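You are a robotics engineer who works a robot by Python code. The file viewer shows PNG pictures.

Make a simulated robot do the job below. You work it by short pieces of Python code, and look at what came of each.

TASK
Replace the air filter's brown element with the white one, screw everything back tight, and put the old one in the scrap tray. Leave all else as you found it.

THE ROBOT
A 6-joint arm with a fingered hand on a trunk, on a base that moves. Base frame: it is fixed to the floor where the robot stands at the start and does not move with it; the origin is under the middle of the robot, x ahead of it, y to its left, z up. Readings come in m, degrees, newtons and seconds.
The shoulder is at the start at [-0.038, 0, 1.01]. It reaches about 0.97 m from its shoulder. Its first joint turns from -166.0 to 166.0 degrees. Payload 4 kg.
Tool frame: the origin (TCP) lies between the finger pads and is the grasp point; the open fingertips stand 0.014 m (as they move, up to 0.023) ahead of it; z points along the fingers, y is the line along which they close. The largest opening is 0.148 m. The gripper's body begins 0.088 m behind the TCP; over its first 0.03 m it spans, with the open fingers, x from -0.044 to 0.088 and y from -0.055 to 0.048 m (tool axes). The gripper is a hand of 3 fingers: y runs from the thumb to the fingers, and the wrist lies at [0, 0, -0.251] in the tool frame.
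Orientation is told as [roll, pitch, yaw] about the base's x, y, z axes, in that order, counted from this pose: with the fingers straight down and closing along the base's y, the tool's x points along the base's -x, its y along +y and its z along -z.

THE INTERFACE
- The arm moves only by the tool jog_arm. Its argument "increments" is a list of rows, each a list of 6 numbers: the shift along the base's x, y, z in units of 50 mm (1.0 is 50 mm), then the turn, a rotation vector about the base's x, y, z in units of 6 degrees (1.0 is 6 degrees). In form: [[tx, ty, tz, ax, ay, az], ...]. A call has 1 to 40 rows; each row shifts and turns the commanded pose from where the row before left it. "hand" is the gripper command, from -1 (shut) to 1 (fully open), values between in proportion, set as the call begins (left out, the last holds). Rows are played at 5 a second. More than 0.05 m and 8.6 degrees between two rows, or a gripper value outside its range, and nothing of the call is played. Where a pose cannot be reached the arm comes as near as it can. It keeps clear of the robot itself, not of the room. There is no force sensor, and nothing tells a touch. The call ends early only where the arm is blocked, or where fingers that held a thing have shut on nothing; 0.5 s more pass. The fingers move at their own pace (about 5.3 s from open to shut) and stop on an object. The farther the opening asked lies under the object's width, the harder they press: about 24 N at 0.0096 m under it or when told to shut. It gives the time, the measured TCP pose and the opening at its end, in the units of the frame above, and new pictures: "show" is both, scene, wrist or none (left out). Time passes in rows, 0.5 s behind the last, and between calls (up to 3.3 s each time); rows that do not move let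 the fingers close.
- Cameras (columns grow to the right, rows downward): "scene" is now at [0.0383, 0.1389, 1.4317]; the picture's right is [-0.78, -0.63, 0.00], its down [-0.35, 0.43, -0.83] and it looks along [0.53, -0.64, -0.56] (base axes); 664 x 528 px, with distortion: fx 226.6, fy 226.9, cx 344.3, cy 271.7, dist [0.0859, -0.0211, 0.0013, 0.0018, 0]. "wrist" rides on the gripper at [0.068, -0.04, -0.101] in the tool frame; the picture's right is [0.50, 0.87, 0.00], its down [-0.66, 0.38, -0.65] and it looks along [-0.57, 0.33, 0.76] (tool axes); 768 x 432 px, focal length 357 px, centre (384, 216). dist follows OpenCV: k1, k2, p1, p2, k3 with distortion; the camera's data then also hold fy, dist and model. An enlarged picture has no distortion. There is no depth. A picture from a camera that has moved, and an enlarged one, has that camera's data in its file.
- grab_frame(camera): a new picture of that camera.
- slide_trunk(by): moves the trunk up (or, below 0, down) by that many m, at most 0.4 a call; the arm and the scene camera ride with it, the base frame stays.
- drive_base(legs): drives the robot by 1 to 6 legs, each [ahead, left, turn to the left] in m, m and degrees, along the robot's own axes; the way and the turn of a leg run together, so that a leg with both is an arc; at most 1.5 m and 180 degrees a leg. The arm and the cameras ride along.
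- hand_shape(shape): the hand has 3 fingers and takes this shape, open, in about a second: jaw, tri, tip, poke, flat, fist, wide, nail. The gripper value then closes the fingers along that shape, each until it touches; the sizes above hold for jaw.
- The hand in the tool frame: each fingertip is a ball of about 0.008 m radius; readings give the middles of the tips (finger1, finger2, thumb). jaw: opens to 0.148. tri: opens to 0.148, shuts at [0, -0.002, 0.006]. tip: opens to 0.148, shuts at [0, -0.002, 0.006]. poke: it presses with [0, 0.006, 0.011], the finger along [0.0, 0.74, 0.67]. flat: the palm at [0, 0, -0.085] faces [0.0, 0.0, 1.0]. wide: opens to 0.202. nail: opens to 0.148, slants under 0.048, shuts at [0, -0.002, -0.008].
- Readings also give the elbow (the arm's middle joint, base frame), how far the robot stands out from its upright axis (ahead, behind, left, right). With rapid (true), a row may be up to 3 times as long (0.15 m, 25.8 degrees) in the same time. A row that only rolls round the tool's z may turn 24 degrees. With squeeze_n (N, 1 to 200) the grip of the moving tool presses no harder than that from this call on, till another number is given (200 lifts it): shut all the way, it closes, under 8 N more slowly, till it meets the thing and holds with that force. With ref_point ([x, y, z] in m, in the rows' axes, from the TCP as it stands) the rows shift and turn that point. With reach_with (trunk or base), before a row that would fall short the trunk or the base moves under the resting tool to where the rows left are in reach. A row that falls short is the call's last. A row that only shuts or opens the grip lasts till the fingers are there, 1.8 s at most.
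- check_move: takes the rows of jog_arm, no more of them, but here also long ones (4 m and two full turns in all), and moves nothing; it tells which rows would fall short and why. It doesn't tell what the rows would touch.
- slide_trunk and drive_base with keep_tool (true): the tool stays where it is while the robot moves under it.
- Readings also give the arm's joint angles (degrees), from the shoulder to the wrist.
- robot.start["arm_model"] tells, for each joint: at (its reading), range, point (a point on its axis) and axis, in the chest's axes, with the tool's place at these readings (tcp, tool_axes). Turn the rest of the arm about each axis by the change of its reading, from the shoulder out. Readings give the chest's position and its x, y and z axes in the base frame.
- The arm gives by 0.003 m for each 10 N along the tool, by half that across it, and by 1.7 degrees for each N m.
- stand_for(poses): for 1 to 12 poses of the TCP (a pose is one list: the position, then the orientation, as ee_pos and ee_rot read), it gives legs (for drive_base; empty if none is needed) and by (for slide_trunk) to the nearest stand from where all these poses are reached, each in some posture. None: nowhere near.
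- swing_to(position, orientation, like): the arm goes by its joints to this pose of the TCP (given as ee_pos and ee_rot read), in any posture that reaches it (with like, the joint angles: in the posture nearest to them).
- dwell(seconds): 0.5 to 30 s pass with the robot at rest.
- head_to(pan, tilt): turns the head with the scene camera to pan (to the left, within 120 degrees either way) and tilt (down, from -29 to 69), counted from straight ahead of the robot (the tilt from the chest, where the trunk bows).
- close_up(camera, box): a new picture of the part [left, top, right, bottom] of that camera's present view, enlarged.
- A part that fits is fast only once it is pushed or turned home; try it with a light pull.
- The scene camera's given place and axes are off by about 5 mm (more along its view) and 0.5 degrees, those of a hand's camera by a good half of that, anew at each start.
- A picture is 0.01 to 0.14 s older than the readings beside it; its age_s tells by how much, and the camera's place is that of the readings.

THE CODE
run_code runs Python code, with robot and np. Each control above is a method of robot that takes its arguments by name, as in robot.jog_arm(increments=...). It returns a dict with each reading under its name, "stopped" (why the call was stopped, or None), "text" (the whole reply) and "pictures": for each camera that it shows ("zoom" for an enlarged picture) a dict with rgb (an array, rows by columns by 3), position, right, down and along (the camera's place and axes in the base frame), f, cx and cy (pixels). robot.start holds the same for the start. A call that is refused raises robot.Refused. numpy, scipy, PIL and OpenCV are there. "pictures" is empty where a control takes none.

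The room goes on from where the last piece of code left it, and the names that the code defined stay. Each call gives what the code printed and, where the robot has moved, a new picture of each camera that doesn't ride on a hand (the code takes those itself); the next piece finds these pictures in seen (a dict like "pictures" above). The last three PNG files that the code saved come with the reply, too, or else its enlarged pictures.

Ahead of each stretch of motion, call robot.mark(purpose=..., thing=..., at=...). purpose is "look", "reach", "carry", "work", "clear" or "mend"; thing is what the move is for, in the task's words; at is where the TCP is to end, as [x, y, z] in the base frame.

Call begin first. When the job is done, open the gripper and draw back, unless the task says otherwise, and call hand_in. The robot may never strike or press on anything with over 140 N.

Request:
begin()

```text
The code runs in /workdir/runs/start0.
t: 0.0
ee_pos: [-0.065, -0.3387, 1.1423]
ee_rot: [0.0, -0.1, -0.2]
opening: 0.1479
shape: jaw
fingertips: [[0.0715, 0.0403, 0.0064], [-0.0713, 0.0416, 0.0064], [0.0002, -0.0819, 0.0052]]
joint angles: [106.3, -4.9, 0.0, 102.1, 10.7, 86.0, 162.6]
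elbow: [0.0322, -0.0089, 1.3783]
trunk travel left (down, up): [-0.159, 0.158]
robot x, y, heading: [0.0, 0.0002, 0.3]
stands out: [0.26, 0.315, 0.362, 0.43]
chest position: [-0.0673, -0.0002, 1.0157]
chest axes: [[0.9812, 0.0, -0.1928], [0.0, 1.0, 0.0], [0.1928, 0.0, 0.9812]]
head pan, tilt: [-50.8, 33.7]
at 0 s; pictures: scene
```

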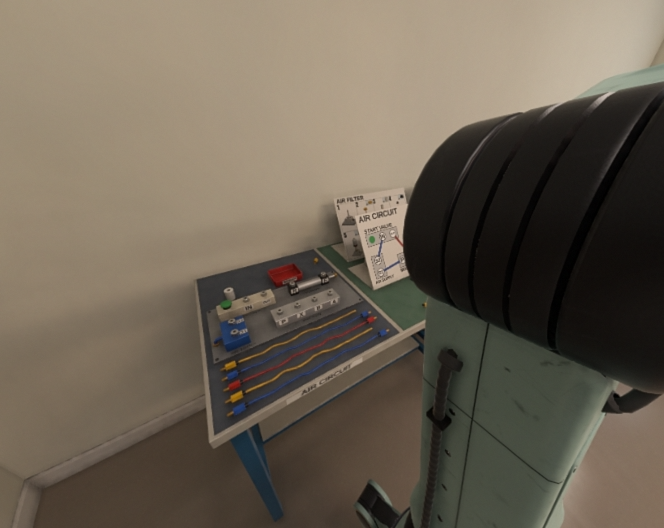

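```python
import json
from PIL import Image
s=robot.start
print(s.keys())
print(s['arm_model'])
for k,v in s['pictures'].items():
    print(k,{a:b for a,b in v.items() if a!='rgb'})
w=robot.grab_frame(camera='wrist')
print(w['text'])
p=w['pictures']['wrist']
print({a:b for a,b in p.items() if a!='rgb'})
Image.fromarray(p['rgb']).save('w.png')
z=robot.close_up(camera='scene',box=[310,170,450,300])
Image.fromarray(z['pictures']['zoom']['rgb']).save('z.png')
print(z['text'])
```

```text
dict_keys(['stopped', 'text', 't', 'ee_pos', 'ee_rot', 'opening', 'shape', 'fingertips', 'joint angles', 'elbow', 'trunk travel left (down, up)', 'robot x, y, heading', 'stands out', 'chest position', 'chest axes', 'head pan, tilt', 'pictures', 'arm_model'])
{'at': [106.34, -4.87, 0.0, 102.13, 10.67, 85.96, 162.65], 'range': [[-164.0, 164.0], [-84.0, 118.0], [0.0, 0.0], [2.0, 147.0], [-164.0, 164.0], [-115.0, 115.0], [-172.0, 172.0]], 'point': [[0.03, 0.0, -0.1675], [0.03, 0.0, 0.0], [0.0327, 0.0091, 0.1119], [0.0283, -0.0059, 0.3763], [-0.0039, -0.1157, 0.4], [-0.0695, -0.3395, 0.3703], [-0.056, -0.3395, 0.3016]], 'axis': [[0.0, 0.0, -1.0], [0.9596, -0.2813, 0.0], [0.0, 0.0, 0.0], [0.9596, -0.2813, 0.0], [-0.279, -0.9519, -0.1264], [0.9364, -0.2989, 0.1837], [0.1925, -0.0001, -0.9813]], 'slides': [False, False, False, False, False, False, False], 'tcp': [-0.0213, -0.3395, 0.1243], 'tool_axes': [[-0.9813, 0.0007, -0.1925], [0.0007, 1.0, 0.0], [0.1925, -0.0001, -0.9813]]}
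scene {'position': array([0.0383, 0.1389, 1.4317]), 'right': array([-0.7752, -0.6317,  0.    ]), 'down': array([-0.3509,  0.4306, -0.8315]), 'along': array([ 0.5253, -0.6446, -0.5555]), 'f': 226.6, 'cx': 344.3, 'cy': 271.7, 'fy': 226.9, 'dist': array([ 0.0859, -0.0211,  0.0013,  0.0018,  0.    ]), 'model': 'radial', 'age_s': 0.045}
wrist {'position': array([-0.1337, -0.3782,  1.2441]), 'right': array([-4.990e-01,  8.666e-01, -7.000e-04]), 'down': array([0.6554, 0.378 , 0.654 ]), 'along': array([ 0.567 ,  0.3259, -0.7565]), 'f': 357.4, 'cx': 384.0, 'cy': 216.0, 'age_s': 0.036}
taken
{'position': array([-0.1337, -0.3782,  1.2441]), 'right': array([-4.990e-01,  8.666e-01, -7.000e-04]), 'down': array([0.6554, 0.378 , 0.654 ]), 'along': array([ 0.567 ,  0.3259, -0.7565]), 'f': 357.4, 'cx': 384.0, 'cy': 216.0, 'age_s': 0.036}
4.08 times; it has an f, cx and cy of its own
at 0 s; pictures: w.png, z.png
```

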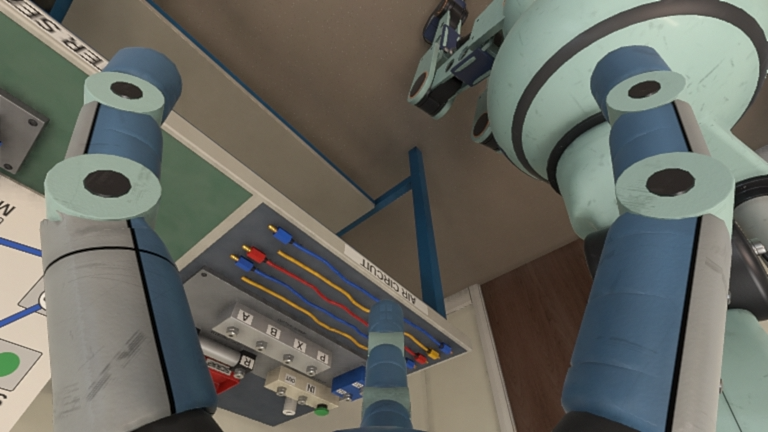

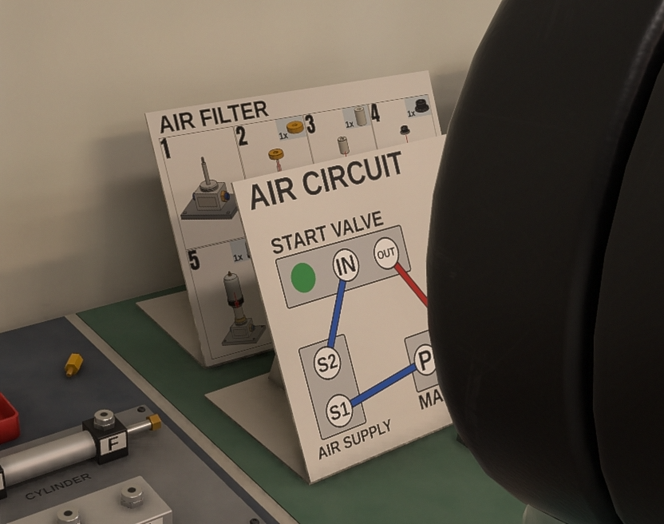

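```python
robot.mark(purpose='look',thing='air filter',at=[-0.065,-0.339,1.142])
r=robot.head_to(pan=-105,tilt=35)
print(r['text'])
p=r['pictures']['scene'];print({a:b for a,b in p.items() if a!='rgb'})
```

```text
t: 1.6
ee_pos: [-0.065, -0.3387, 1.1423]
ee_rot: [0.0, -0.1, -0.2]
opening: 0.1479
shape: jaw
fingertips: [[0.0715, 0.0403, 0.0064], [-0.0713, 0.0416, 0.0064], [0.0002, -0.0819, 0.0052]]
joint angles: [106.3, -4.9, 0.0, 102.1, 10.7, 86.0, 162.6]
elbow: [0.0322, -0.0089, 1.3783]
trunk travel left (down, up): [-0.159, 0.158]
robot x, y, heading: [0.0, 0.0002, 0.3]
stands out: [0.26, 0.315, 0.349, 0.43]
chest position: [-0.0673, -0.0002, 1.0157]
chest axes: [[0.9812, 0.0, -0.1928], [0.0, 1.0, 0.0], [0.1928, 0.0, 0.9812]]
head pan, tilt: [-104.9, 35.0]
{'position': array([-0.043 ,  0.1221,  1.4296]), 'right': array([-0.9664,  0.2572,  0.    ]), 'down': array([ 0.1477,  0.5549, -0.8187]), 'along': array([-0.2105, -0.7912, -0.5742]), 'f': 226.6, 'cx': 344.3, 'cy': 271.7, 'fy': 226.9, 'dist': array([ 0.0859, -0.0211,  0.0013,  0.0018,  0.    ]), 'model': 'radial', 'age_s': 0.038}
at 2 s; pictures: scene
```

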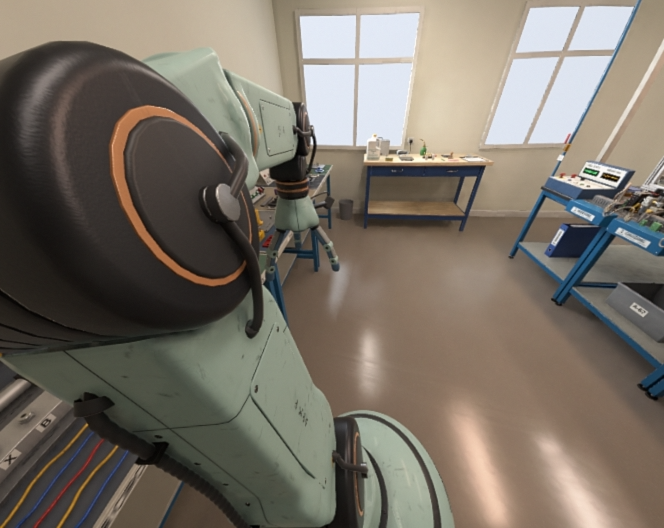

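```python
import cv2
from scipy.spatial.transform import Rotation as Rot
def ray(p,u,v):
    K=np.array([[p['f'],0,p['cx']],[0,p.get('fy',p['f']),p['cy']],[0,0,1.]])
    if 'dist' in p and p['dist'] is not None:
        xy=cv2.undistortPointsIter(np.array([[[u,v]]],float),K,np.array(p['dist']),None,None,(3,100,1e-9))[0,0]
    else: xy=[(u-p['cx'])/K[0,0],(v-p['cy'])/K[1,1]]
    d=xy[0]*np.array(p['right'])+xy[1]*np.array(p['down'])+np.array(p['along'])
    return np.array(p['position'],float),d/np.linalg.norm(d)
def onz(p,u,v,z):
    o,d=ray(p,u,v);return o+d*(z-o[2])/d[2]
def tri(*obs):
    A=np.zeros((3,3));b=np.zeros(3);R=[]
    for p,u,v in obs:
        o,d=ray(p,u,v);M=np.eye(3)-np.outer(d,d);A+=M;b+=M@o;R.append((o,M))
    x=np.linalg.solve(A,b)
    return x,[round(float(np.linalg.norm(M@(x-o))),4) for o,M in R]
def proj(p,X):
    X=np.atleast_2d(np.array(X,float))-p['position']
    c=np.stack([X@p['right'],X@p['down'],X@p['along']],1)
    K=np.array([[p['f'],0,p['cx']],[0,p.get('fy',p['f']),p['cy']],[0,0,1.]])
    d=np.array(p['dist']) if p.get('dist') is not None else np.zeros(5)
    return cv2.projectPoints(c,np.zeros(3),np.zeros(3),K,d)[0][:,0]
np.set_printoptions(precision=4,suppress=True)
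S0=robot.start['pictures']['scene'];W0=w['pictures']['wrist']
print('corner',tri((S0,210,441),(W0,467,350)))
print('green btn',tri((S0,226,304),(W0,322,411)))
print('blue end',tri((S0,383,333),(W0,281,234)))
print('blue end',tri((S0,365,315),(W0,244,264)))
for zz in (0.75,0.8):
    print([onz(S0,*q,zz) for q in [(210,441),(425,324),(196,280),(318,249),(374,290),(347,261)]])
    print([onz(W0,*q,zz) for q in [(467,350),(258,196),(45,122),(10,175),(30,0)]])
```

```text
corner (array([0.4087, 0.1454, 0.8434]), [0.0025, 0.0025])
green btn (array([ 0.7094, -0.0613,  0.9132]), [0.0024, 0.0024])
blue end (array([ 0.2589, -0.3277,  0.8617]), [0.0005, 0.0005])
blue end (array([ 0.3488, -0.3565,  0.8635]), [0.0013, 0.0013])
[array([0.4643, 0.1477, 0.75  ]), array([ 0.1981, -0.5651,  0.75  ]), array([ 1.2119, -0.1262,  0.75  ]), array([ 0.9767, -0.7477,  0.75  ]), array([ 0.4718, -0.6197,  0.75  ]), array([ 0.7416, -0.749 ,  0.75  ])]
[array([0.5395, 0.268 , 0.75  ]), array([ 0.3064, -0.3787,  0.75  ]), array([ 0.3285, -0.6953,  0.75  ]), array([ 0.4694, -0.7495,  0.75  ]), array([ 0.1518, -0.7048,  0.75  ])]
[array([0.4331, 0.1471, 0.8   ]), array([ 0.1863, -0.5134,  0.8   ]), array([ 1.1258, -0.1068,  0.8   ]), array([ 0.9078, -0.6827,  0.8   ]), array([ 0.44 , -0.564,  0.8  ]), array([ 0.69  , -0.6838,  0.8   ])]
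[array([0.4714, 0.2026, 0.8   ]), array([ 0.2619, -0.3786,  0.8   ]), array([ 0.2817, -0.6632,  0.8   ]), array([ 0.4083, -0.7119,  0.8   ]), array([ 0.1229, -0.6718,  0.8   ])]
at 2 s; pictures: none, as the robot has not moved
```

```python
S1=r['pictures']['scene']
def zoom(cam,box,name):
    z=robot.close_up(camera=cam,box=[int(b) for b in box])['pictures']['zoom']
    Image.fromarray(z['rgb']).save(name);return z
z1=zoom('scene',[220,150,360,330],'z1.png')
z2=zoom('wrist',[0,0,256,216],'z2.png')
print(onz(S1,287,322,0),onz(S0,279,520,0),onz(S1,317,272,0))
print(onz(W0,430,100,0.05),onz(W0,480,125,0.05),onz(S0,372,500,0.05))
print([onz(W0,*q,0.85) for q in [(467,350),(258,196),(45,122),(10,175),(30,0)]])
print([onz(S0,*q,0.85) for q in [(210,441),(425,324),(196,280),(318,249),(374,290),(347,261)]])
```

```text
[ 0.079  -1.2694  0.    ] [0.4231 0.1041 0.    ] [-0.2765 -1.9193  0.    ]
[0.2238 0.0097 0.05  ] [0.2105 0.2199 0.05  ] [ 0.1472 -0.1797  0.05  ]
[array([0.4032, 0.1372, 0.85  ]), array([ 0.2174, -0.3786,  0.85  ]), array([ 0.235 , -0.6311,  0.85  ]), array([ 0.3473, -0.6744,  0.85  ]), array([ 0.094 , -0.6387,  0.85  ])]
[array([0.4018, 0.1464, 0.85  ]), array([ 0.1746, -0.4618,  0.85  ]), array([ 1.0398, -0.0874,  0.85  ]), array([ 0.839 , -0.6176,  0.85  ]), array([ 0.4082, -0.5084,  0.85  ]), array([ 0.6384, -0.6187,  0.85  ])]
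at 2 s; pictures: z1.png, z2.png
```

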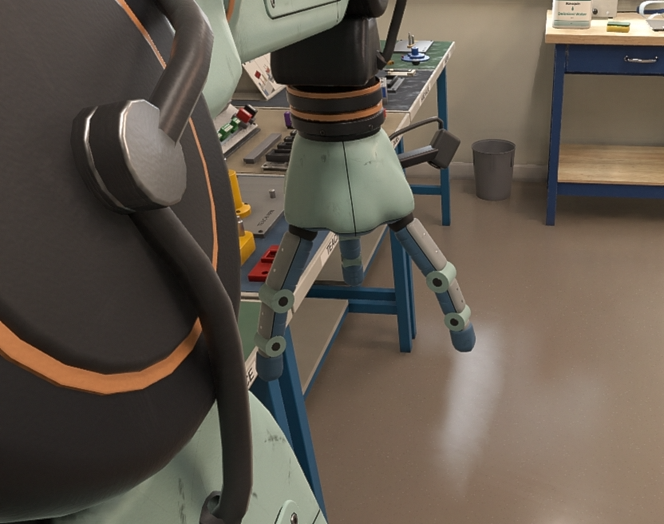

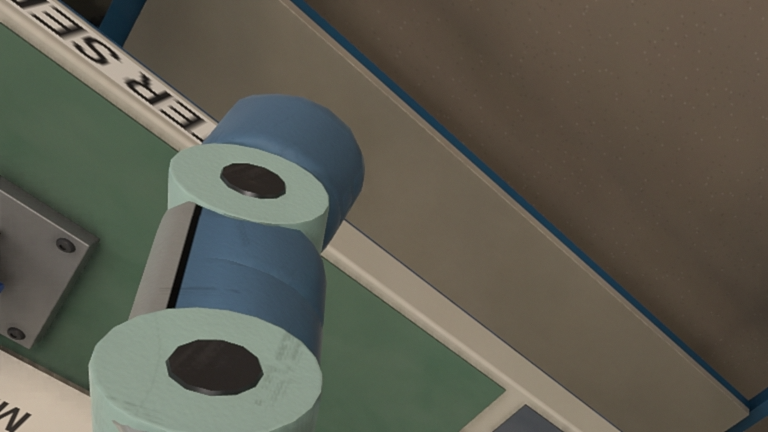

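```python
robot.mark(purpose='reach',thing='air filter',at=[-0.418,-0.843,1.142])
r=robot.drive_base(legs=[[-0.125,-0.59,-22.0]])
print(r['text'])
Sa=r['pictures']['scene']
r=robot.head_to(pan=-20,tilt=45)
print(r['text'])
S2=r['pictures']['scene'];print({a:b for a,b in S2.items() if a!='rgb'})
```

```text
t: 7.5
ee_pos: [-0.4241, -0.8411, 1.1413]
ee_rot: [0.0, 0.0, -22.4]
opening: 0.1479
shape: jaw
fingertips: [[0.0715, 0.0403, 0.0064], [-0.0713, 0.0416, 0.0064], [0.0002, -0.0819, 0.0052]]
joint angles: [106.3, -4.9, 0.0, 102.1, 10.7, 86.0, 162.6]
elbow: [-0.2076, -0.5695, 1.3795]
trunk travel left (down, up): [-0.159, 0.158]
robot x, y, heading: [-0.2374, -0.5499, -22.3]
stands out: [0.26, 0.315, 0.349, 0.43]
chest position: [-0.2966, -0.5263, 1.0156]
chest axes: [[0.9074, -0.3734, -0.1928], [0.3806, 0.9248, 0.0001], [0.1782, -0.0735, 0.9812]]
head pan, tilt: [-104.9, 35.0]
t: 9.5
ee_pos: [-0.4241, -0.841, 1.1414]
ee_rot: [0.0, 0.0, -22.4]
opening: 0.1479
shape: jaw
fingertips: [[0.0715, 0.0403, 0.0064], [-0.0713, 0.0416, 0.0064], [0.0002, -0.0819, 0.0052]]
joint angles: [106.3, -4.9, 0.0, 102.1, 10.7, 86.0, 162.6]
elbow: [-0.2076, -0.5695, 1.3795]
trunk travel left (down, up): [-0.159, 0.158]
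robot x, y, heading: [-0.2375, -0.55, -22.3]
stands out: [0.26, 0.315, 0.356, 0.43]
chest position: [-0.2966, -0.5263, 1.0156]
chest axes: [[0.9074, -0.3735, -0.1928], [0.3806, 0.9247, 0.0], [0.1783, -0.0734, 0.9812]]
head pan, tilt: [-20.0, 45.0]
{'position': array([-0.1116, -0.4062,  1.4144]), 'right': array([-0.6746, -0.7382,  0.    ]), 'down': array([-0.5216,  0.4767, -0.7076]), 'along': array([ 0.5223, -0.4773, -0.7066]), 'f': 226.6, 'cx': 344.3, 'cy': 271.7, 'fy': 226.9, 'dist': array([ 0.0859, -0.0211,  0.0013,  0.0018,  0.    ]), 'model': 'radial', 'age_s': 0.022}
at 10 s; pictures: scene
```

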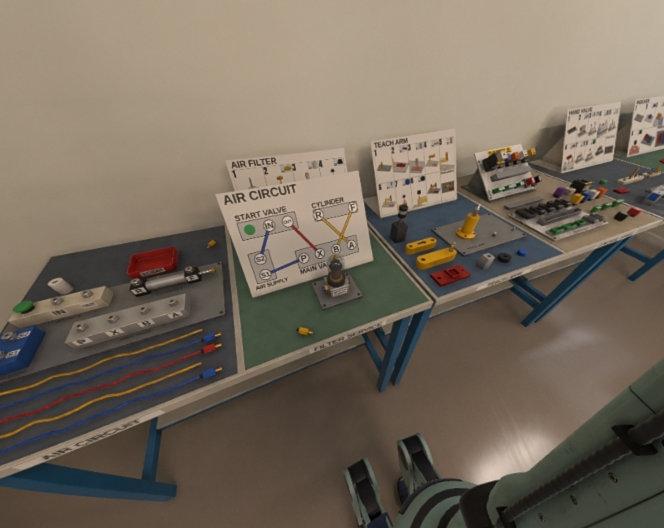

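```python
Zf=zoom('scene',[295,240,385,320],'z1.png')
Zp=zoom('scene',[220,135,350,215],'z2.png')
Zt=zoom('scene',[30,225,230,330],'z3.png')
```

```text
at 10 s; pictures: z1.png, z2.png, z3.png
```

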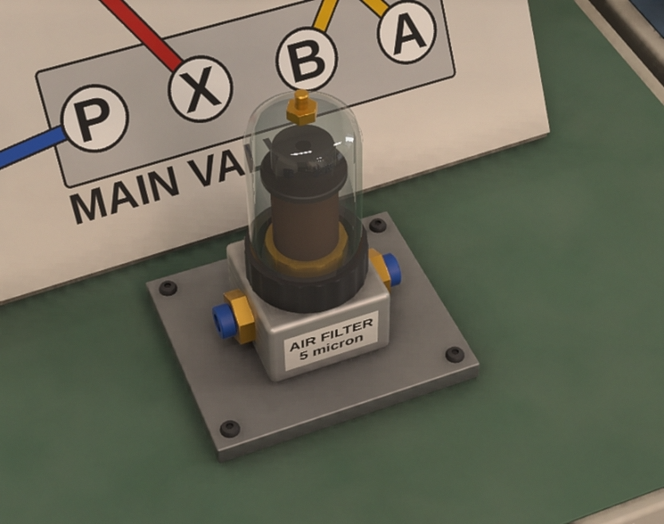

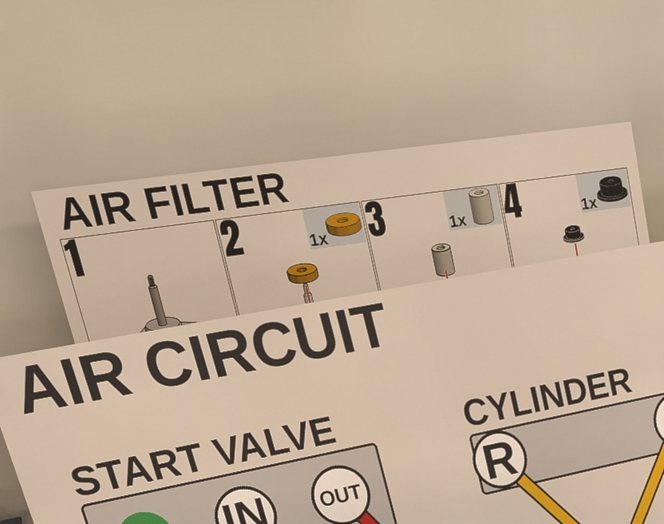

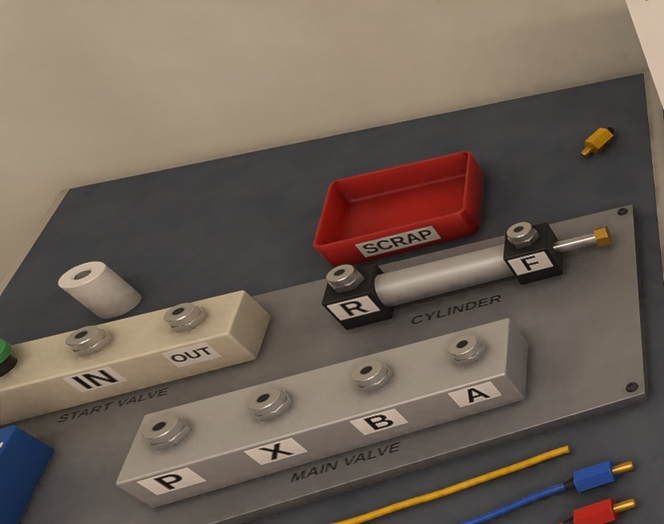

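```python
Zw=zoom('scene',[30,260,100,316],'z1.png')
Zf2=zoom('scene',[312,248,362,300],'z2.png')
print({a:b for a,b in Zf.items() if a!='rgb'})
print({a:b for a,b in Zf2.items() if a!='rgb'},Zf2['rgb'].shape)
print('white top',tri((S0,228.5,290),(Zt,82,274),(W0,289,413)))
print('plate screw FL',tri((z2,65,245),(Zf,230,428)))
print('plate screw BL',tri((z2,16,334),(Zf,168,288)))
print('plate corner FL',tri((z2,97,238),(Zf,220,452)))
print('mat corner',tri((z2,506,389),(S2,245,370)))
w=robot.grab_frame(camera='wrist')['pictures']['wrist'];W1=w
Image.fromarray(w['rgb']).save('w.png')
```

```text
{'position': array([-0.1116, -0.4062,  1.4144]), 'right': array([-0.6746, -0.7382,  0.    ]), 'down': array([-0.5216,  0.4767, -0.7076]), 'along': array([ 0.5223, -0.4773, -0.7066]), 'f': 1489.1, 'cx': 360.3, 'cy': 207.8, 'age_s': 0.022}
{'position': array([-0.1116, -0.4062,  1.4144]), 'right': array([-0.6746, -0.7382,  0.    ]), 'down': array([-0.5216,  0.4767, -0.7076]), 'along': array([ 0.5223, -0.4773, -0.7066]), 'f': 2289.2, 'cx': 405.7, 'cy': 238.8, 'age_s': 0.022} (524, 664, 3)
white top (array([ 0.7996, -0.1124,  0.8985]), [0.0008, 0.0025, 0.0027])
plate screw FL (array([ 0.2356, -0.6403,  0.857 ]), [0.0013, 0.0013])
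plate screw BL (array([ 0.3249, -0.6719,  0.8564]), [0.0016, 0.0016])
plate corner FL (array([ 0.2411, -0.6373,  0.8355]), [0.001, 0.001])
mat corner (array([ 0.2234, -0.3849,  0.8445]), [0.0006, 0.0006])
at 10 s; pictures: z1.png, z2.png, w.png
```

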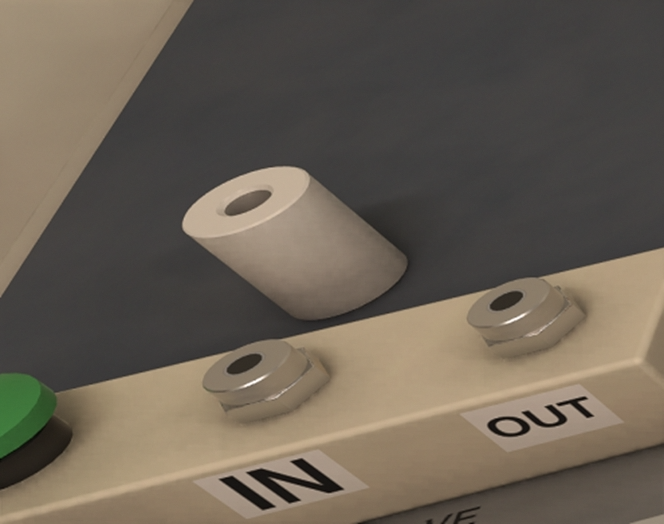

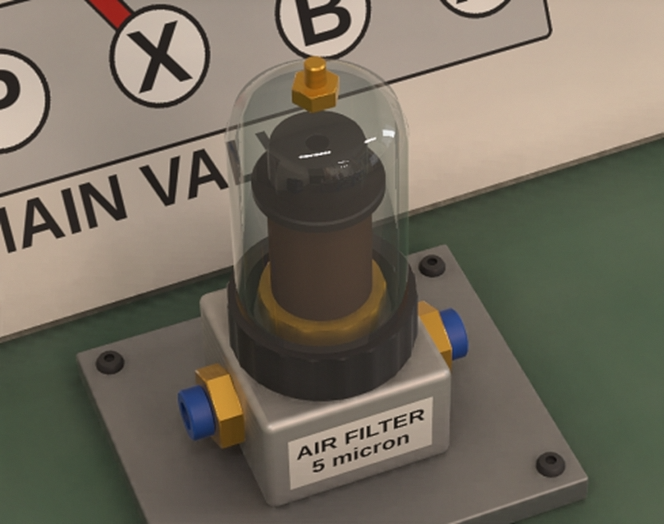

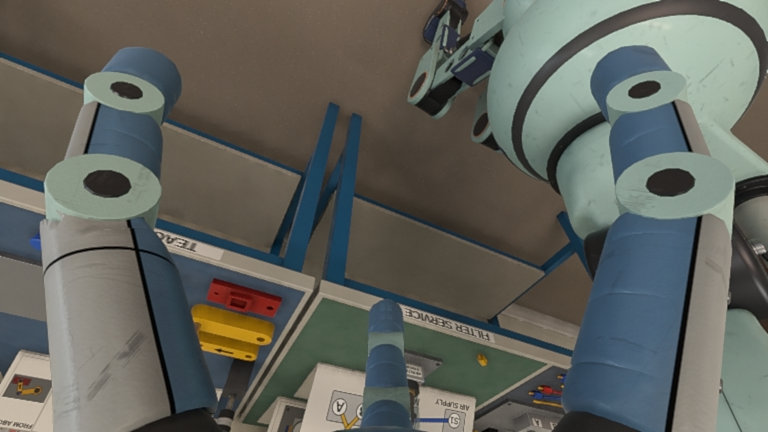

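```python
sc=[onz(Zf,*q,0.857) for q in [(230,428),(168,288),(378,225),(455,354)]]
print(sc, np.mean(sc,0))
print([np.linalg.norm(sc[i]-sc[(i+1)%4]) for i in range(4)],[np.degrees(np.arctan2(*(sc[(i+1)%4]-sc[i])[[1,0]])) for i in range(4)])
C=np.mean(sc,0)
def zon(p,u,v,xy):
    o,d=ray(p,u,v);t=((np.array(xy)[:2]-o[:2])@d[:2])/(d[:2]@d[:2]);X=o+t*d
    return X,t
for n,q in dict(tip=(315,63),hex=(315,88),knobtop=(316,140),flange=(319,180),brass=(322,290),ringtop=(323,300),ringbot=(324,335)).items():
    X,t=zon(Zf2,*q,C);print(n,X,t, 'mm/px',t/Zf2['f']*1000)
HEAD=np.radians(-21.7);en=np.array([np.cos(HEAD),np.sin(HEAD),0]);el=np.array([-np.sin(HEAD),np.cos(HEAD),0])
def nl(X):return np.array([X@en,X@el,X[2]])
def xyz(n,l,z):return n*en+l*el+np.array([0,0,z])
print('C',nl(C))
print('placard bottom',[nl(onz(S2,*q,0.848)) for q in [(252,297),(373,260)]])
print('placard top left',tri((S0,355,216),(S2,216,194)),nl(tri((S0,355,216),(S2,216,194))[0]))
print('mat',[nl(onz(S2,*q,0.848)) for q in [(245,370),(432,301)]])
print('spare',nl(onz(S2,304,331,0.853)))
print('white',nl(np.array([0.7996,-0.1124,0.8985])))
print('tray',[nl(onz(Zt,*q,0.875)) for q in [(313,245),(331,180),(473,151),(467,213)]])
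print('tray',tri((S0,268,270),(Zt,331,180)),tri((S0,293,264),(Zt,473,151)))
print('robot',nl(np.array([-0.2375,-0.55,0])), nl(S2['position']))
```

```text
[array([ 0.2348, -0.6413,  0.857 ]), array([ 0.3235, -0.6729,  0.857 ]), array([ 0.2848, -0.781 ,  0.857 ]), array([ 0.1959, -0.7491,  0.857 ])] [ 0.2598 -0.7111  0.857 ]
[np.float64(0.09411894961195576), np.float64(0.11481923678220235), np.float64(0.09435106241095186), np.float64(0.11458406525076717)] [np.float64(-19.582396754681675), np.float64(-109.72736734095248), np.float64(160.27429266754362), np.float64(70.15641796284478)]
tip [ 0.2594 -0.7115  1.0036] 0.6321656064612883 mm/px 0.2761513220606711
hex [ 0.2596 -0.7113  0.9945] 0.6381234785527793 mm/px 0.2787539221355842
knobtop [ 0.2598 -0.7111  0.9749] 0.6511688025887336 mm/px 0.2844525609770809
flange [ 0.2595 -0.7114  0.9592] 0.6618488263262381 mm/px 0.2891179566338625
brass [ 0.2597 -0.7111  0.9133] 0.6942238954235956 mm/px 0.3032604820127537
ringtop [ 0.2596 -0.7113  0.9089] 0.697413761480022 mm/px 0.3046539234143028
ringbot [ 0.2596 -0.7112  0.8932] 0.7088830424358415 mm/px 0.3096640933233626
C [ 0.5043 -0.5646  0.857 ]
placard bottom [array([ 0.5748, -0.3079,  0.848 ]), array([ 0.5968, -0.7411,  0.848 ])]
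placard top left (array([ 0.5446, -0.5471,  1.1233]), [0.0017, 0.0017]) [ 0.7083 -0.307   1.1233]
mat [array([ 0.3479, -0.2753,  0.848 ]), array([ 0.3615, -0.8276,  0.848 ])]
spare [ 0.3954 -0.4316  0.853 ]
white [0.7845 0.1912 0.8985]
tray [array([0.7926, 0.0408, 0.875 ]), array([0.8912, 0.0468, 0.875 ]), array([ 0.8923, -0.0784,  0.875 ]), array([ 0.7907, -0.0846,  0.875 ])]
tray (array([ 0.8116, -0.2901,  0.8931]), [0.0008, 0.0008]) (array([ 0.7851, -0.4025,  0.8814]), [0.0022, 0.0022])
robot [-0.0173 -0.5988  0.    ] [ 0.0465 -0.4187  1.4144]
at 10 s; pictures: none, as the robot has not moved
```

```python
last=r
def Rm(rot):
    return Rot.from_euler('xyz',rot,degrees=True).as_matrix()@np.diag([-1,1,-1])
def brief(r):
    print('t',r['t'],'pos',np.array(r['ee_pos']),'rot',r['ee_rot'],'open',r['opening'],'stopped',r['stopped'])
    print('  J',r['joint angles'],'tips',r['fingertips'],'trunk',r['trunk travel left (down, up)'],'base',r['robot x, y, heading'])
def circ(t):
    t=np.array(t);A=np.c_[2*t[:,:2],np.ones(3)];s=np.linalg.solve(A,(t[:,:2]**2).sum(1));return s[:2],np.sqrt(s[2]+s[0]**2+s[1]**2)
def chaikin(P,rad):
    P=[np.array(p,float) for p in P];out=[P[0]]
    for i in range(1,len(P)-1):
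        a=P[i-1]-P[i];b=P[i+1]-P[i];la=np.linalg.norm(a);lb=np.linalg.norm(b)
        A=P[i]+a/la*min(rad,la/2);B=P[i]+b/lb*min(rad,lb/2)
        for s in np.linspace(0,1,12): out.append((1-s)**2*A+2*s*(1-s)*P[i]+s*s*B)
    out.append(P[-1]);return np.array(out)
def mkrows(P,dyaw=0,step=0.035,rad=0.04,nmin=2,rv=None,turn=8.3):
    Q=chaikin(P,rad);L=np.r_[0,np.cumsum(np.linalg.norm(np.diff(Q,axis=0),axis=1))]
    n=int(max(nmin,np.ceil(L[-1]/step*1.25),np.ceil(abs(dyaw)/turn)))
    u=np.linspace(0,1,n+1);s=0.5*u+0.5*(3*u*u-2*u**3)
    X=np.stack([np.interp(s*L[-1],L,Q[:,k]) for k in range(3)],1)
    rows=np.zeros((n,6));rows[:,:3]=np.diff(X,axis=0)/0.05;rows[:,5]=dyaw/n/6
    if rv is not None: rows[:,3:]+=np.array(rv)/n/6
    return rows
def jog(rows,**k):
    global last
    rows=np.array(rows,float)
    last=robot.jog_arm(increments=rows.tolist(),**k);brief(last);return last
def here():return np.array(last['ee_pos'])
F=np.array([0.2597,-0.7112])
rows=mkrows([here(),[-0.03,-1.05,1.14],[F[0],F[1],1.12],[F[0],F[1],1.055]],dyaw=107,step=0.045,rad=0.2)
print(len(rows),np.abs(np.linalg.norm(rows[:,:3],axis=1)).max())
print(robot.check_move(increments=rows.tolist())['text'])
for P in ([0.7996,-0.1124,0.895],[0.7996,-0.1124,0.97],list(xyz(0.825,-0.025,0.91))):
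    s=robot.stand_for(poses=[list(P)+[0,0,-112]]);print(s['text'])
```

```text
25 0.8752956429717309
would fall short: row 14, 16, 18 (row 14: joint 6 at its end (1 is at the shoulder); short by 0.025 m and 1.0 degrees; another posture of the arm reaches the last pose; with reach_with the robot looks for a place from which the rows are in reach)
fingertips at the last pose, as now bent (base frame): [[0.212, -0.778, 1.049], [0.226, -0.636, 1.049], [0.341, -0.719, 1.049]]
legs: [[0.375, 0.525, 0.0], [0.0, 0.0, 15.0]]
by: -0.1
legs: [[0.3, 0.525, 0.0]]
by: 0.0
legs: [[0.375, 0.375, 0.0]]
by: -0.1
at 10 s; pictures: scene
```

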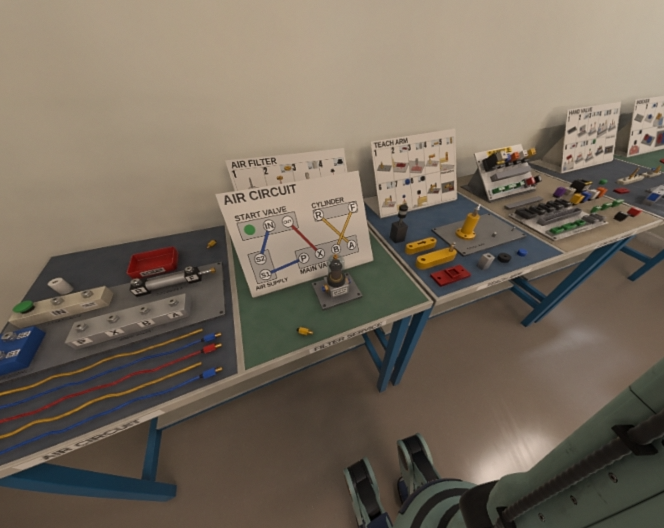

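```python
from scipy.optimize import least_squares
AM=robot.start['arm_model']
def fk(q,chest):
    T=np.eye(4);pts=[]
    for i in range(7):
        a=np.array(AM['axis'][i]);p=np.array(AM['point'][i]);pts.append(T[:3,:3]@p+T[:3,3])
        if np.linalg.norm(a)<.5: continue
        R=Rot.from_rotvec(a/np.linalg.norm(a)*np.radians(q[i]-AM['at'][i])).as_matrix()
        M=np.eye(4);M[:3,:3]=R;M[:3,3]=p-R@p;T=T@M
    cp,cR=chest
    return cp+cR@(T[:3,:3]@np.array(AM['tcp'])+T[:3,3]), cR@T[:3,:3]@np.array(AM['tool_axes']).T,[cp+cR@p for p in pts]
def chest(r):return np.array(r['chest position']),np.array(r['chest axes']).T
def ik(pos,rot,ch,q0):
    idx=[0,1,3,4,5,6];R=Rm(rot) if np.ndim(rot)==1 else rot
    def f(x):
        q=np.zeros(7);q[idx]=x;p,Rr,_=fk(q,ch)
        return np.r_[p-pos,0.3*Rot.from_matrix(Rr@R.T).as_rotvec()]
    s=least_squares(f,np.array(q0)[idx]);q=np.zeros(7);q[idx]=s.x
    return q,np.linalg.norm(s.fun)
p,R,pts=fk(last['joint angles'],chest(last));print(p,here());print(R-Rm(last['ee_rot']));print(np.array(pts))
q0=[0,20,0,80,0,80,160]
for z in (1.14,1.12,1.1,1.05,0.95,0.87):
    print(z,ik(np.r_[F,z],[0,0,84],chest(last),q0))
print(robot.check_move(increments=[[0,0,0,0,0,0]]).keys())
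```

```text
[-0.4225 -0.8416  1.142 ] [-0.4241 -0.841   1.1414]
[[-0.0006 -0.0014 -0.0001]
 [-0.0014  0.0005 -0.0004]
 [-0.0001 -0.0005  0.    ]]
[[-0.2992 -0.5252  0.8455]
 [-0.2694 -0.5375  1.0098]
 [-0.2435 -0.5383  1.1191]
 [-0.2059 -0.5698  1.3794]
 [-0.2726 -0.6611  1.4089]
 [-0.4225 -0.8415  1.3926]
 [-0.4225 -0.8415  1.3226]]
1.14 (array([ -4.9445,  18.3252,   0.    ,  54.681 ,  -0.9618,  95.9142,
       168.3848]), np.float64(2.9146615044084988e-09))
1.12 (array([ -4.9045,  17.5561,   0.    ,  59.283 ,  -0.9496,  92.0812,
       168.4101]), np.float64(1.8067173806551923e-10))
1.1 (array([ -4.8652,  17.0969,   0.    ,  63.3413,  -0.9417,  88.4819,
       168.4308]), np.float64(1.7183289397584727e-06))
1.05 (array([ -4.7696,  17.0001,   0.    ,  71.7429,  -0.9367,  80.1767,
       168.4715]), np.float64(2.3434536910992718e-08))
0.95 (array([ -4.5893,  20.1783,   0.    ,  83.3555,  -0.9768,  65.385 ,
       168.541 ]), np.float64(6.033156525965485e-09))
0.87 (array([ -4.4545,  25.2583,   0.    ,  88.8542,  -1.0546,  54.8056,
       168.6093]), np.float64(8.456669725525635e-08))
dict_keys(['stopped', 'text', 'every row is in reach', 'fingertips at the last pose, as now bent (base frame)', 'pictures'])
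at 10 s; pictures: scene
```

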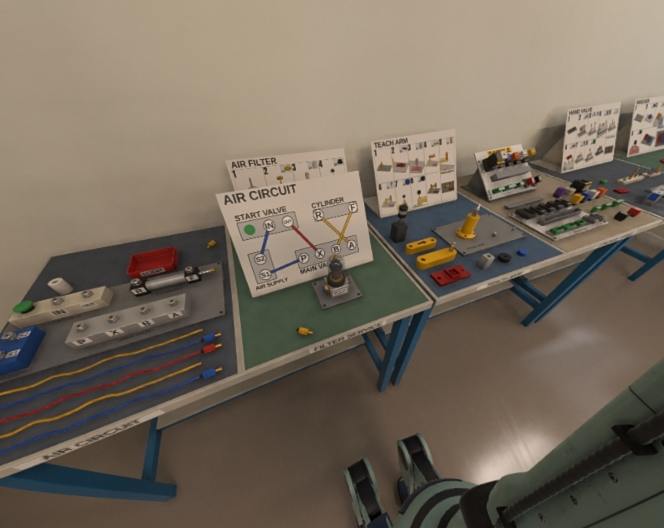

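```python
def yaw_for(pos,j7,ch,q0,y0):
    y=y0;q=q0
    for _ in range(3):
        q,e=ik(pos,[0,0,y],ch,q);y=y+(q[6]-j7)
    return y,q
sh=np.array([-0.2694,-0.5375]);p0=here();p1=np.r_[F,1.06]
a0=np.arctan2(*(p0[:2]-sh)[::-1]);a1=np.arctan2(*(p1[:2]-sh)[::-1]);r0=np.linalg.norm(p0[:2]-sh);r1=np.linalg.norm(p1[:2]-sh)
n=24;u=np.linspace(0,1,n+1);s=0.5*u+0.5*(3*u*u-2*u**3)
X=np.c_[sh[0]+(r0+(r1-r0)*s)*np.cos(a0+(a1-a0)*s),sh[1]+(r0+(r1-r0)*s)*np.sin(a0+(a1-a0)*s),p0[2]+(p1[2]-p0[2])*s**3]
Y=[last['ee_rot'][2]];q=np.array(last['joint angles'])
for i in range(1,n+1):
    y,q=yaw_for(X[i],162.6+2*s[i],chest(last),q,Y[-1]);Y.append(y)
rows=np.zeros((n,6));rows[:,:3]=np.diff(X,axis=0)/0.05;rows[:,5]=np.diff(Y)/6
print(np.linalg.norm(rows[:,:3],axis=1).max(),rows[:,5].max(),Y[-1])
c=robot.check_move(increments=rows.tolist());print(c['text'])
def hv(o):return float(np.clip(o/0.148*2-1,-1,1))
if 'every row is in reach' in c:
    robot.mark(purpose='reach',thing="air filter's bowl",at=[F[0],F[1],0.95])
    r=jog(rows,hand=hv(0.09),show='both')
    W2=r['pictures']['wrist'];S3=r['pictures']['scene'];R2=r
    Image.fromarray(W2['rgb']).save('w.png')
    Z3=zoom('scene',[270,185,410,305],'z1.png')
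```

```text
0.86746766512553 0.989678474075698 87.8642969800635
every row is in reach
fingertips at the last pose, as now bent (base frame): [[0.216, -0.78, 1.054], [0.222, -0.638, 1.054], [0.342, -0.714, 1.054]]
t 14.8 pos [ 0.2597 -0.7112  1.0586] rot [0.2, 0.1, 87.9] open 0.0897 stopped None
  J [-4.8, 17.3, 0.0, 69.7, -1.1, 82.1, 164.6] tips [[0.0458, 0.0268, 0.0059], [-0.0447, 0.0262, 0.0057], [0.0, -0.0531, 0.007]] trunk [-0.159, 0.158] base [-0.2375, -0.55, -22.3]
at 15 s; pictures: scene, w.png, z1.png
```

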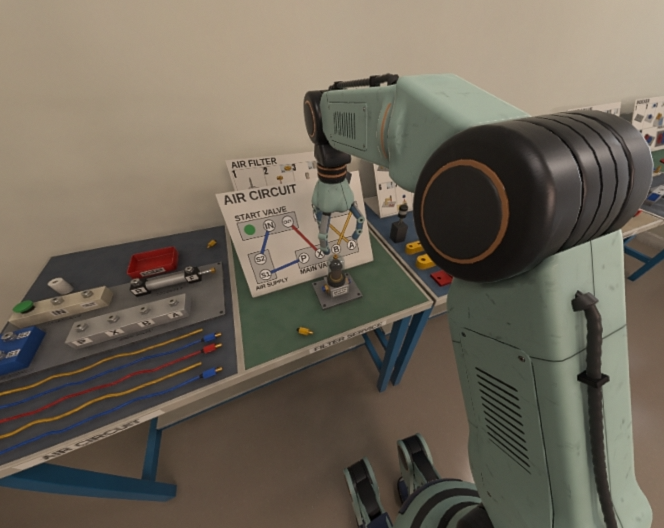

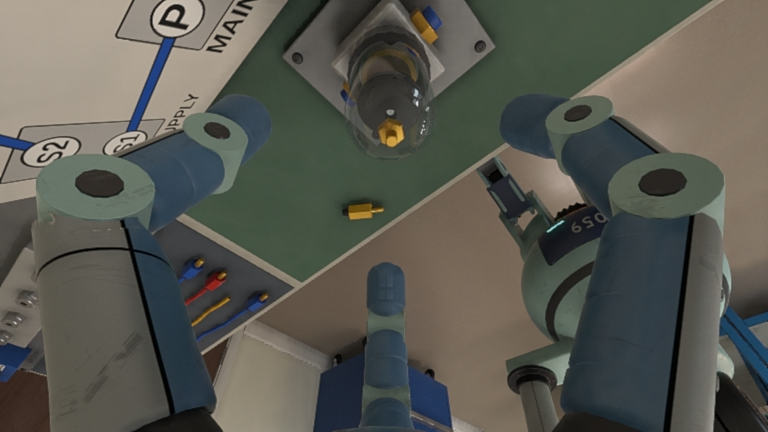

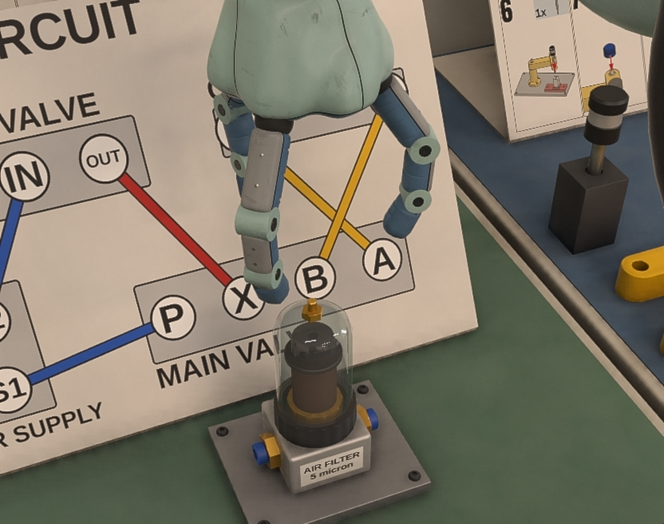

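```python
ZW2=zoom('wrist',[250,0,530,170],'z1.png')
print(proj(ZW2,[[F[0],F[1],1.0036],[F[0],F[1],0.975]]+[list(s) for s in sc]))
Rt=Rm(last['ee_rot']);tips=here()+np.array(last['fingertips'])@Rt.T
print(proj(W2,tips),proj(Z3,tips))
```

```text
[[ 366.2694  310.5952]
 [ 365.9206  249.1896]
 [ 336.1164  313.7135]
 [ 128.0031  109.3635]
 [ 405.0063 -212.7437]
 [ 605.1448   82.0923]]
[[523.8456 116.2711]
 [384.2354 272.1646]
 [243.8723 114.0309]] [[395.6662 228.6611]
 [275.3809 290.8045]
 [255.6544 200.5145]]
at 15 s; pictures: z1.png
```

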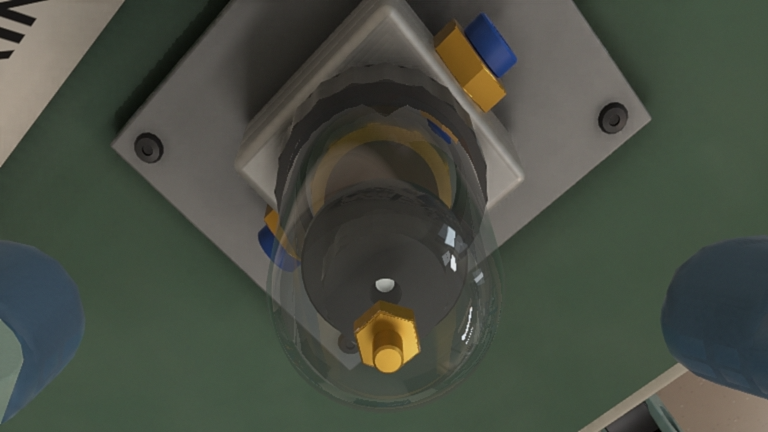

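```python
print('tip',tri((ZW2,388,359),(Zf2,315,63)))
print('knob',tri((ZW2,386,290),(Zf2,316,140)))
print('screwBR',tri((ZW2,148,149),(Zf2,432,263)), tri((ZW2,148,149),(Zf2,109,360)))
print('screwFR',tri((ZW2,613,119),(Zf2,551,463)), tri((ZW2,613,119),(Zf,230,428)))
print('screwFL',tri((ZW2,348,345),(Zf,230,428)))
print(sc)
ZW2a=zoom('wrist',[190,70,330,170],'z1.png')
ZW2b=zoom('wrist',[460,70,600,170],'z2.png')
ZW2c=zoom('wrist',[320,240,460,340],'z3.png')
for Z in (ZW2a,ZW2b,ZW2c):print(proj(Z,tips),Z['f'])
```

```text
tip (array([ 0.2533, -0.7069,  1.01  ]), [0.0004, 0.0004])
knob (array([ 0.2536, -0.7071,  0.9814]), [0.0008, 0.0008])
screwBR (array([ 0.275 , -0.7174,  0.9304]), [0.0417, 0.0417]) (array([ 0.3142, -0.6681,  0.8688]), [0.0011, 0.0011])
screwFR (array([ 0.1907, -0.743 ,  0.867 ]), [0.0001, 0.0001]) (array([ 0.2134, -0.6933,  0.8516]), [0.0553, 0.0553])
screwFL (array([ 0.228 , -0.637 ,  0.8676]), [0.0003, 0.0003])
[array([ 0.2348, -0.6413,  0.857 ]), array([ 0.3235, -0.6729,  0.857 ]), array([ 0.2848, -0.781 ,  0.857 ]), array([ 0.1959, -0.7491,  0.857 ])]
[[1523.7673  199.9181]
 [ 920.7169  873.3048]
 [ 314.4141  190.2416]] 1543.8
[[ 357.3673  199.9181]
 [-245.6831  873.3048]
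 [-851.9859  190.2416]] 1543.8
[[ 962.1673 -534.4819]
 [ 359.1169  138.9048]
 [-247.1859 -544.1584]] 1543.8
at 15 s; pictures: z1.png, z2.png, z3.png
```

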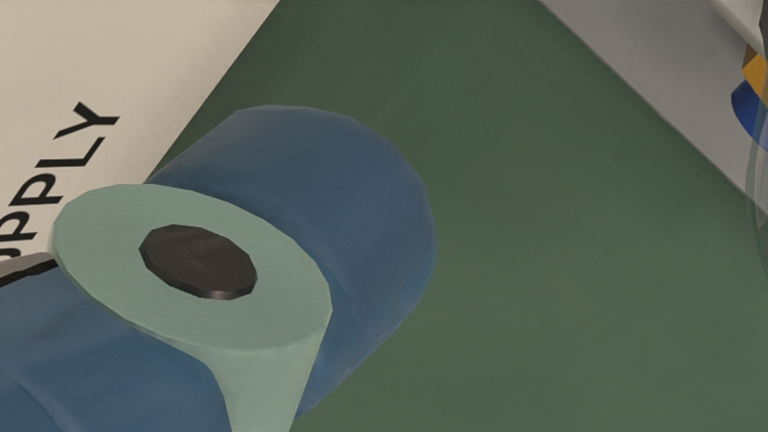

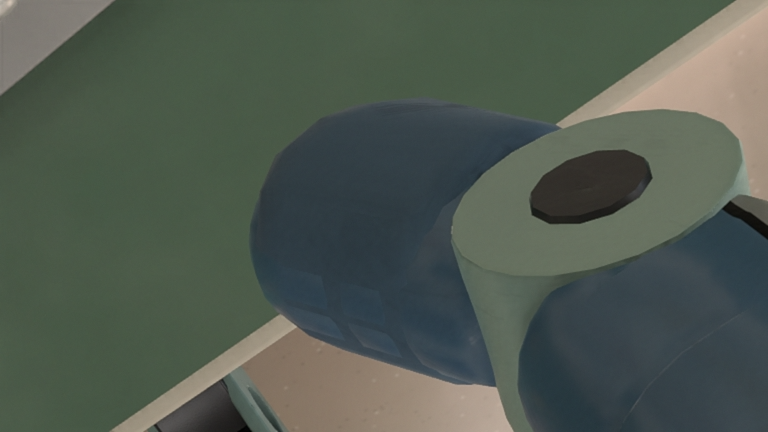

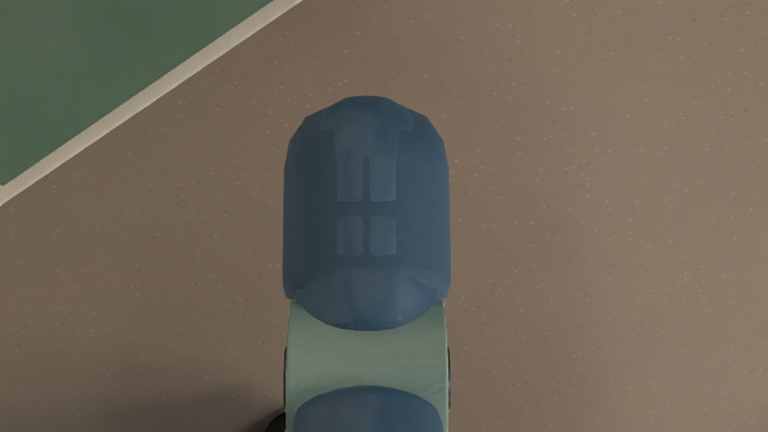

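```python
F=np.array([0.2555,-0.7083])
cmd=np.array([0.2597,-0.7112,1.06])
LOG=[]
def snap(name,box=None,cam='wrist',save=None):
    if box is None: p=robot.grab_frame(camera=cam)['pictures'][cam]
    else: p=robot.close_up(camera=cam,box=[int(b) for b in box])['pictures']['zoom']
    p['cam']=cam;p['ee_pos']=here();p['ee_rot']=list(last['ee_rot']);p['tips']=np.array(last['fingertips']);p['base']=last['robot x, y, heading']
    PIC[name]=p
    Image.fromarray(p['rgb']).save(save or (name+'.png'));return p
PIC={}
for nm,p in (('ZW2',ZW2),('W2',W2)):
    p['cam']='wrist';p['ee_pos']=here();p['ee_rot']=list(last['ee_rot']);p['tips']=np.array(last['fingertips']);PIC[nm]=p
r=jog(mkrows([cmd,np.r_[F,1.02],np.r_[F,0.95]],step=0.025),hand=hv(0.072))
cmd=np.r_[F,0.95]
snap('w3');snap('s4',[285,225,395,315],'scene');
```

```text
t 16.5 pos [ 0.255  -0.7078  0.9499] rot [0.1, -0.1, 87.9] open 0.0716 stopped None
  J [-4.7, 19.8, 0.0, 84.2, -0.9, 65.2, 164.7] tips [[0.0377, 0.0217, 0.0057], [-0.0375, 0.0222, 0.0066], [-0.0005, -0.0427, 0.0046]] trunk [-0.159, 0.158] base [-0.2375, -0.55, -22.3]
at 16 s; pictures: scene, w3.png, s4.png
```

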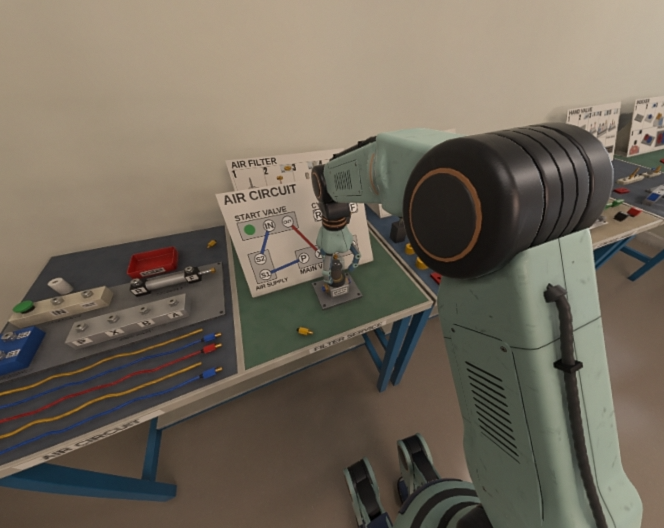

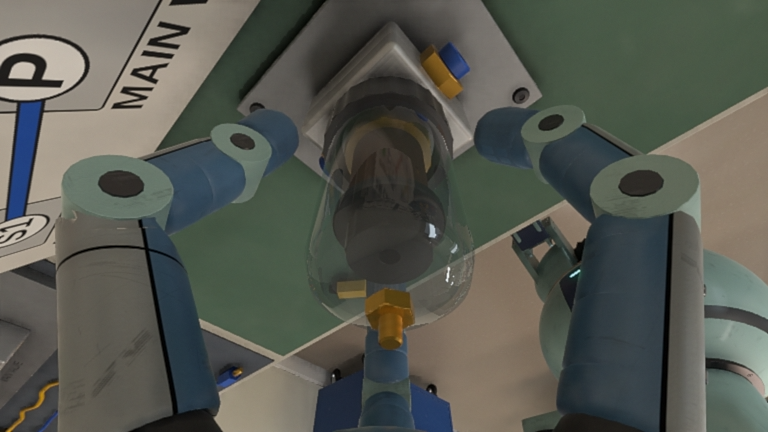

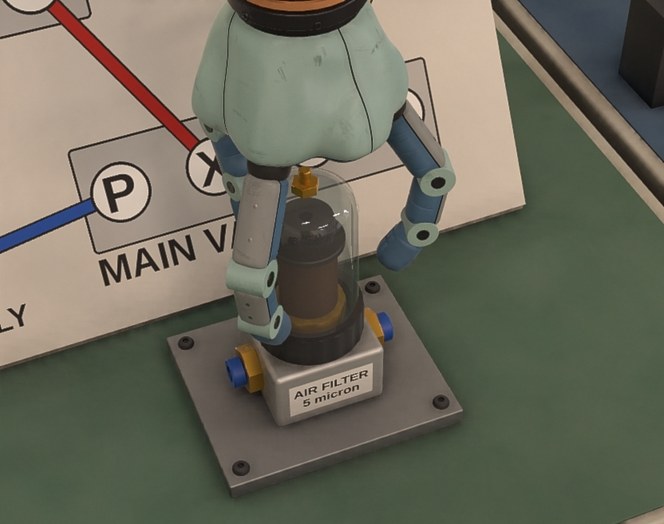

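```python
snap('w3z',[220,60,560,360]);
robot.mark(purpose='work',thing="air filter's bowl (unscrew)",at=[F[0],F[1],0.955])
r=jog(np.zeros((1,6)),hand=-1)
print(circ(last['fingertips']))
snap('w4');snap('s5',[285,225,395,315],'scene');
```

```text
t 18.1 pos [ 0.2551 -0.7077  0.9496] rot [0.1, -0.1, 87.9] open 0.0474 stopped None
  J [-4.7, 19.7, 0.0, 84.2, -0.9, 65.1, 164.7] tips [[0.0269, 0.0145, 0.0053], [-0.0271, 0.0154, 0.0055], [-0.0005, -0.0287, 0.0047]] trunk [-0.159, 0.158] base [-0.2375, -0.55, -22.3]
(array([-0.0003,  0.0015]), np.float64(0.030178569977345807))
at 18 s; pictures: scene, w3z.png, w4.png, s5.png
```

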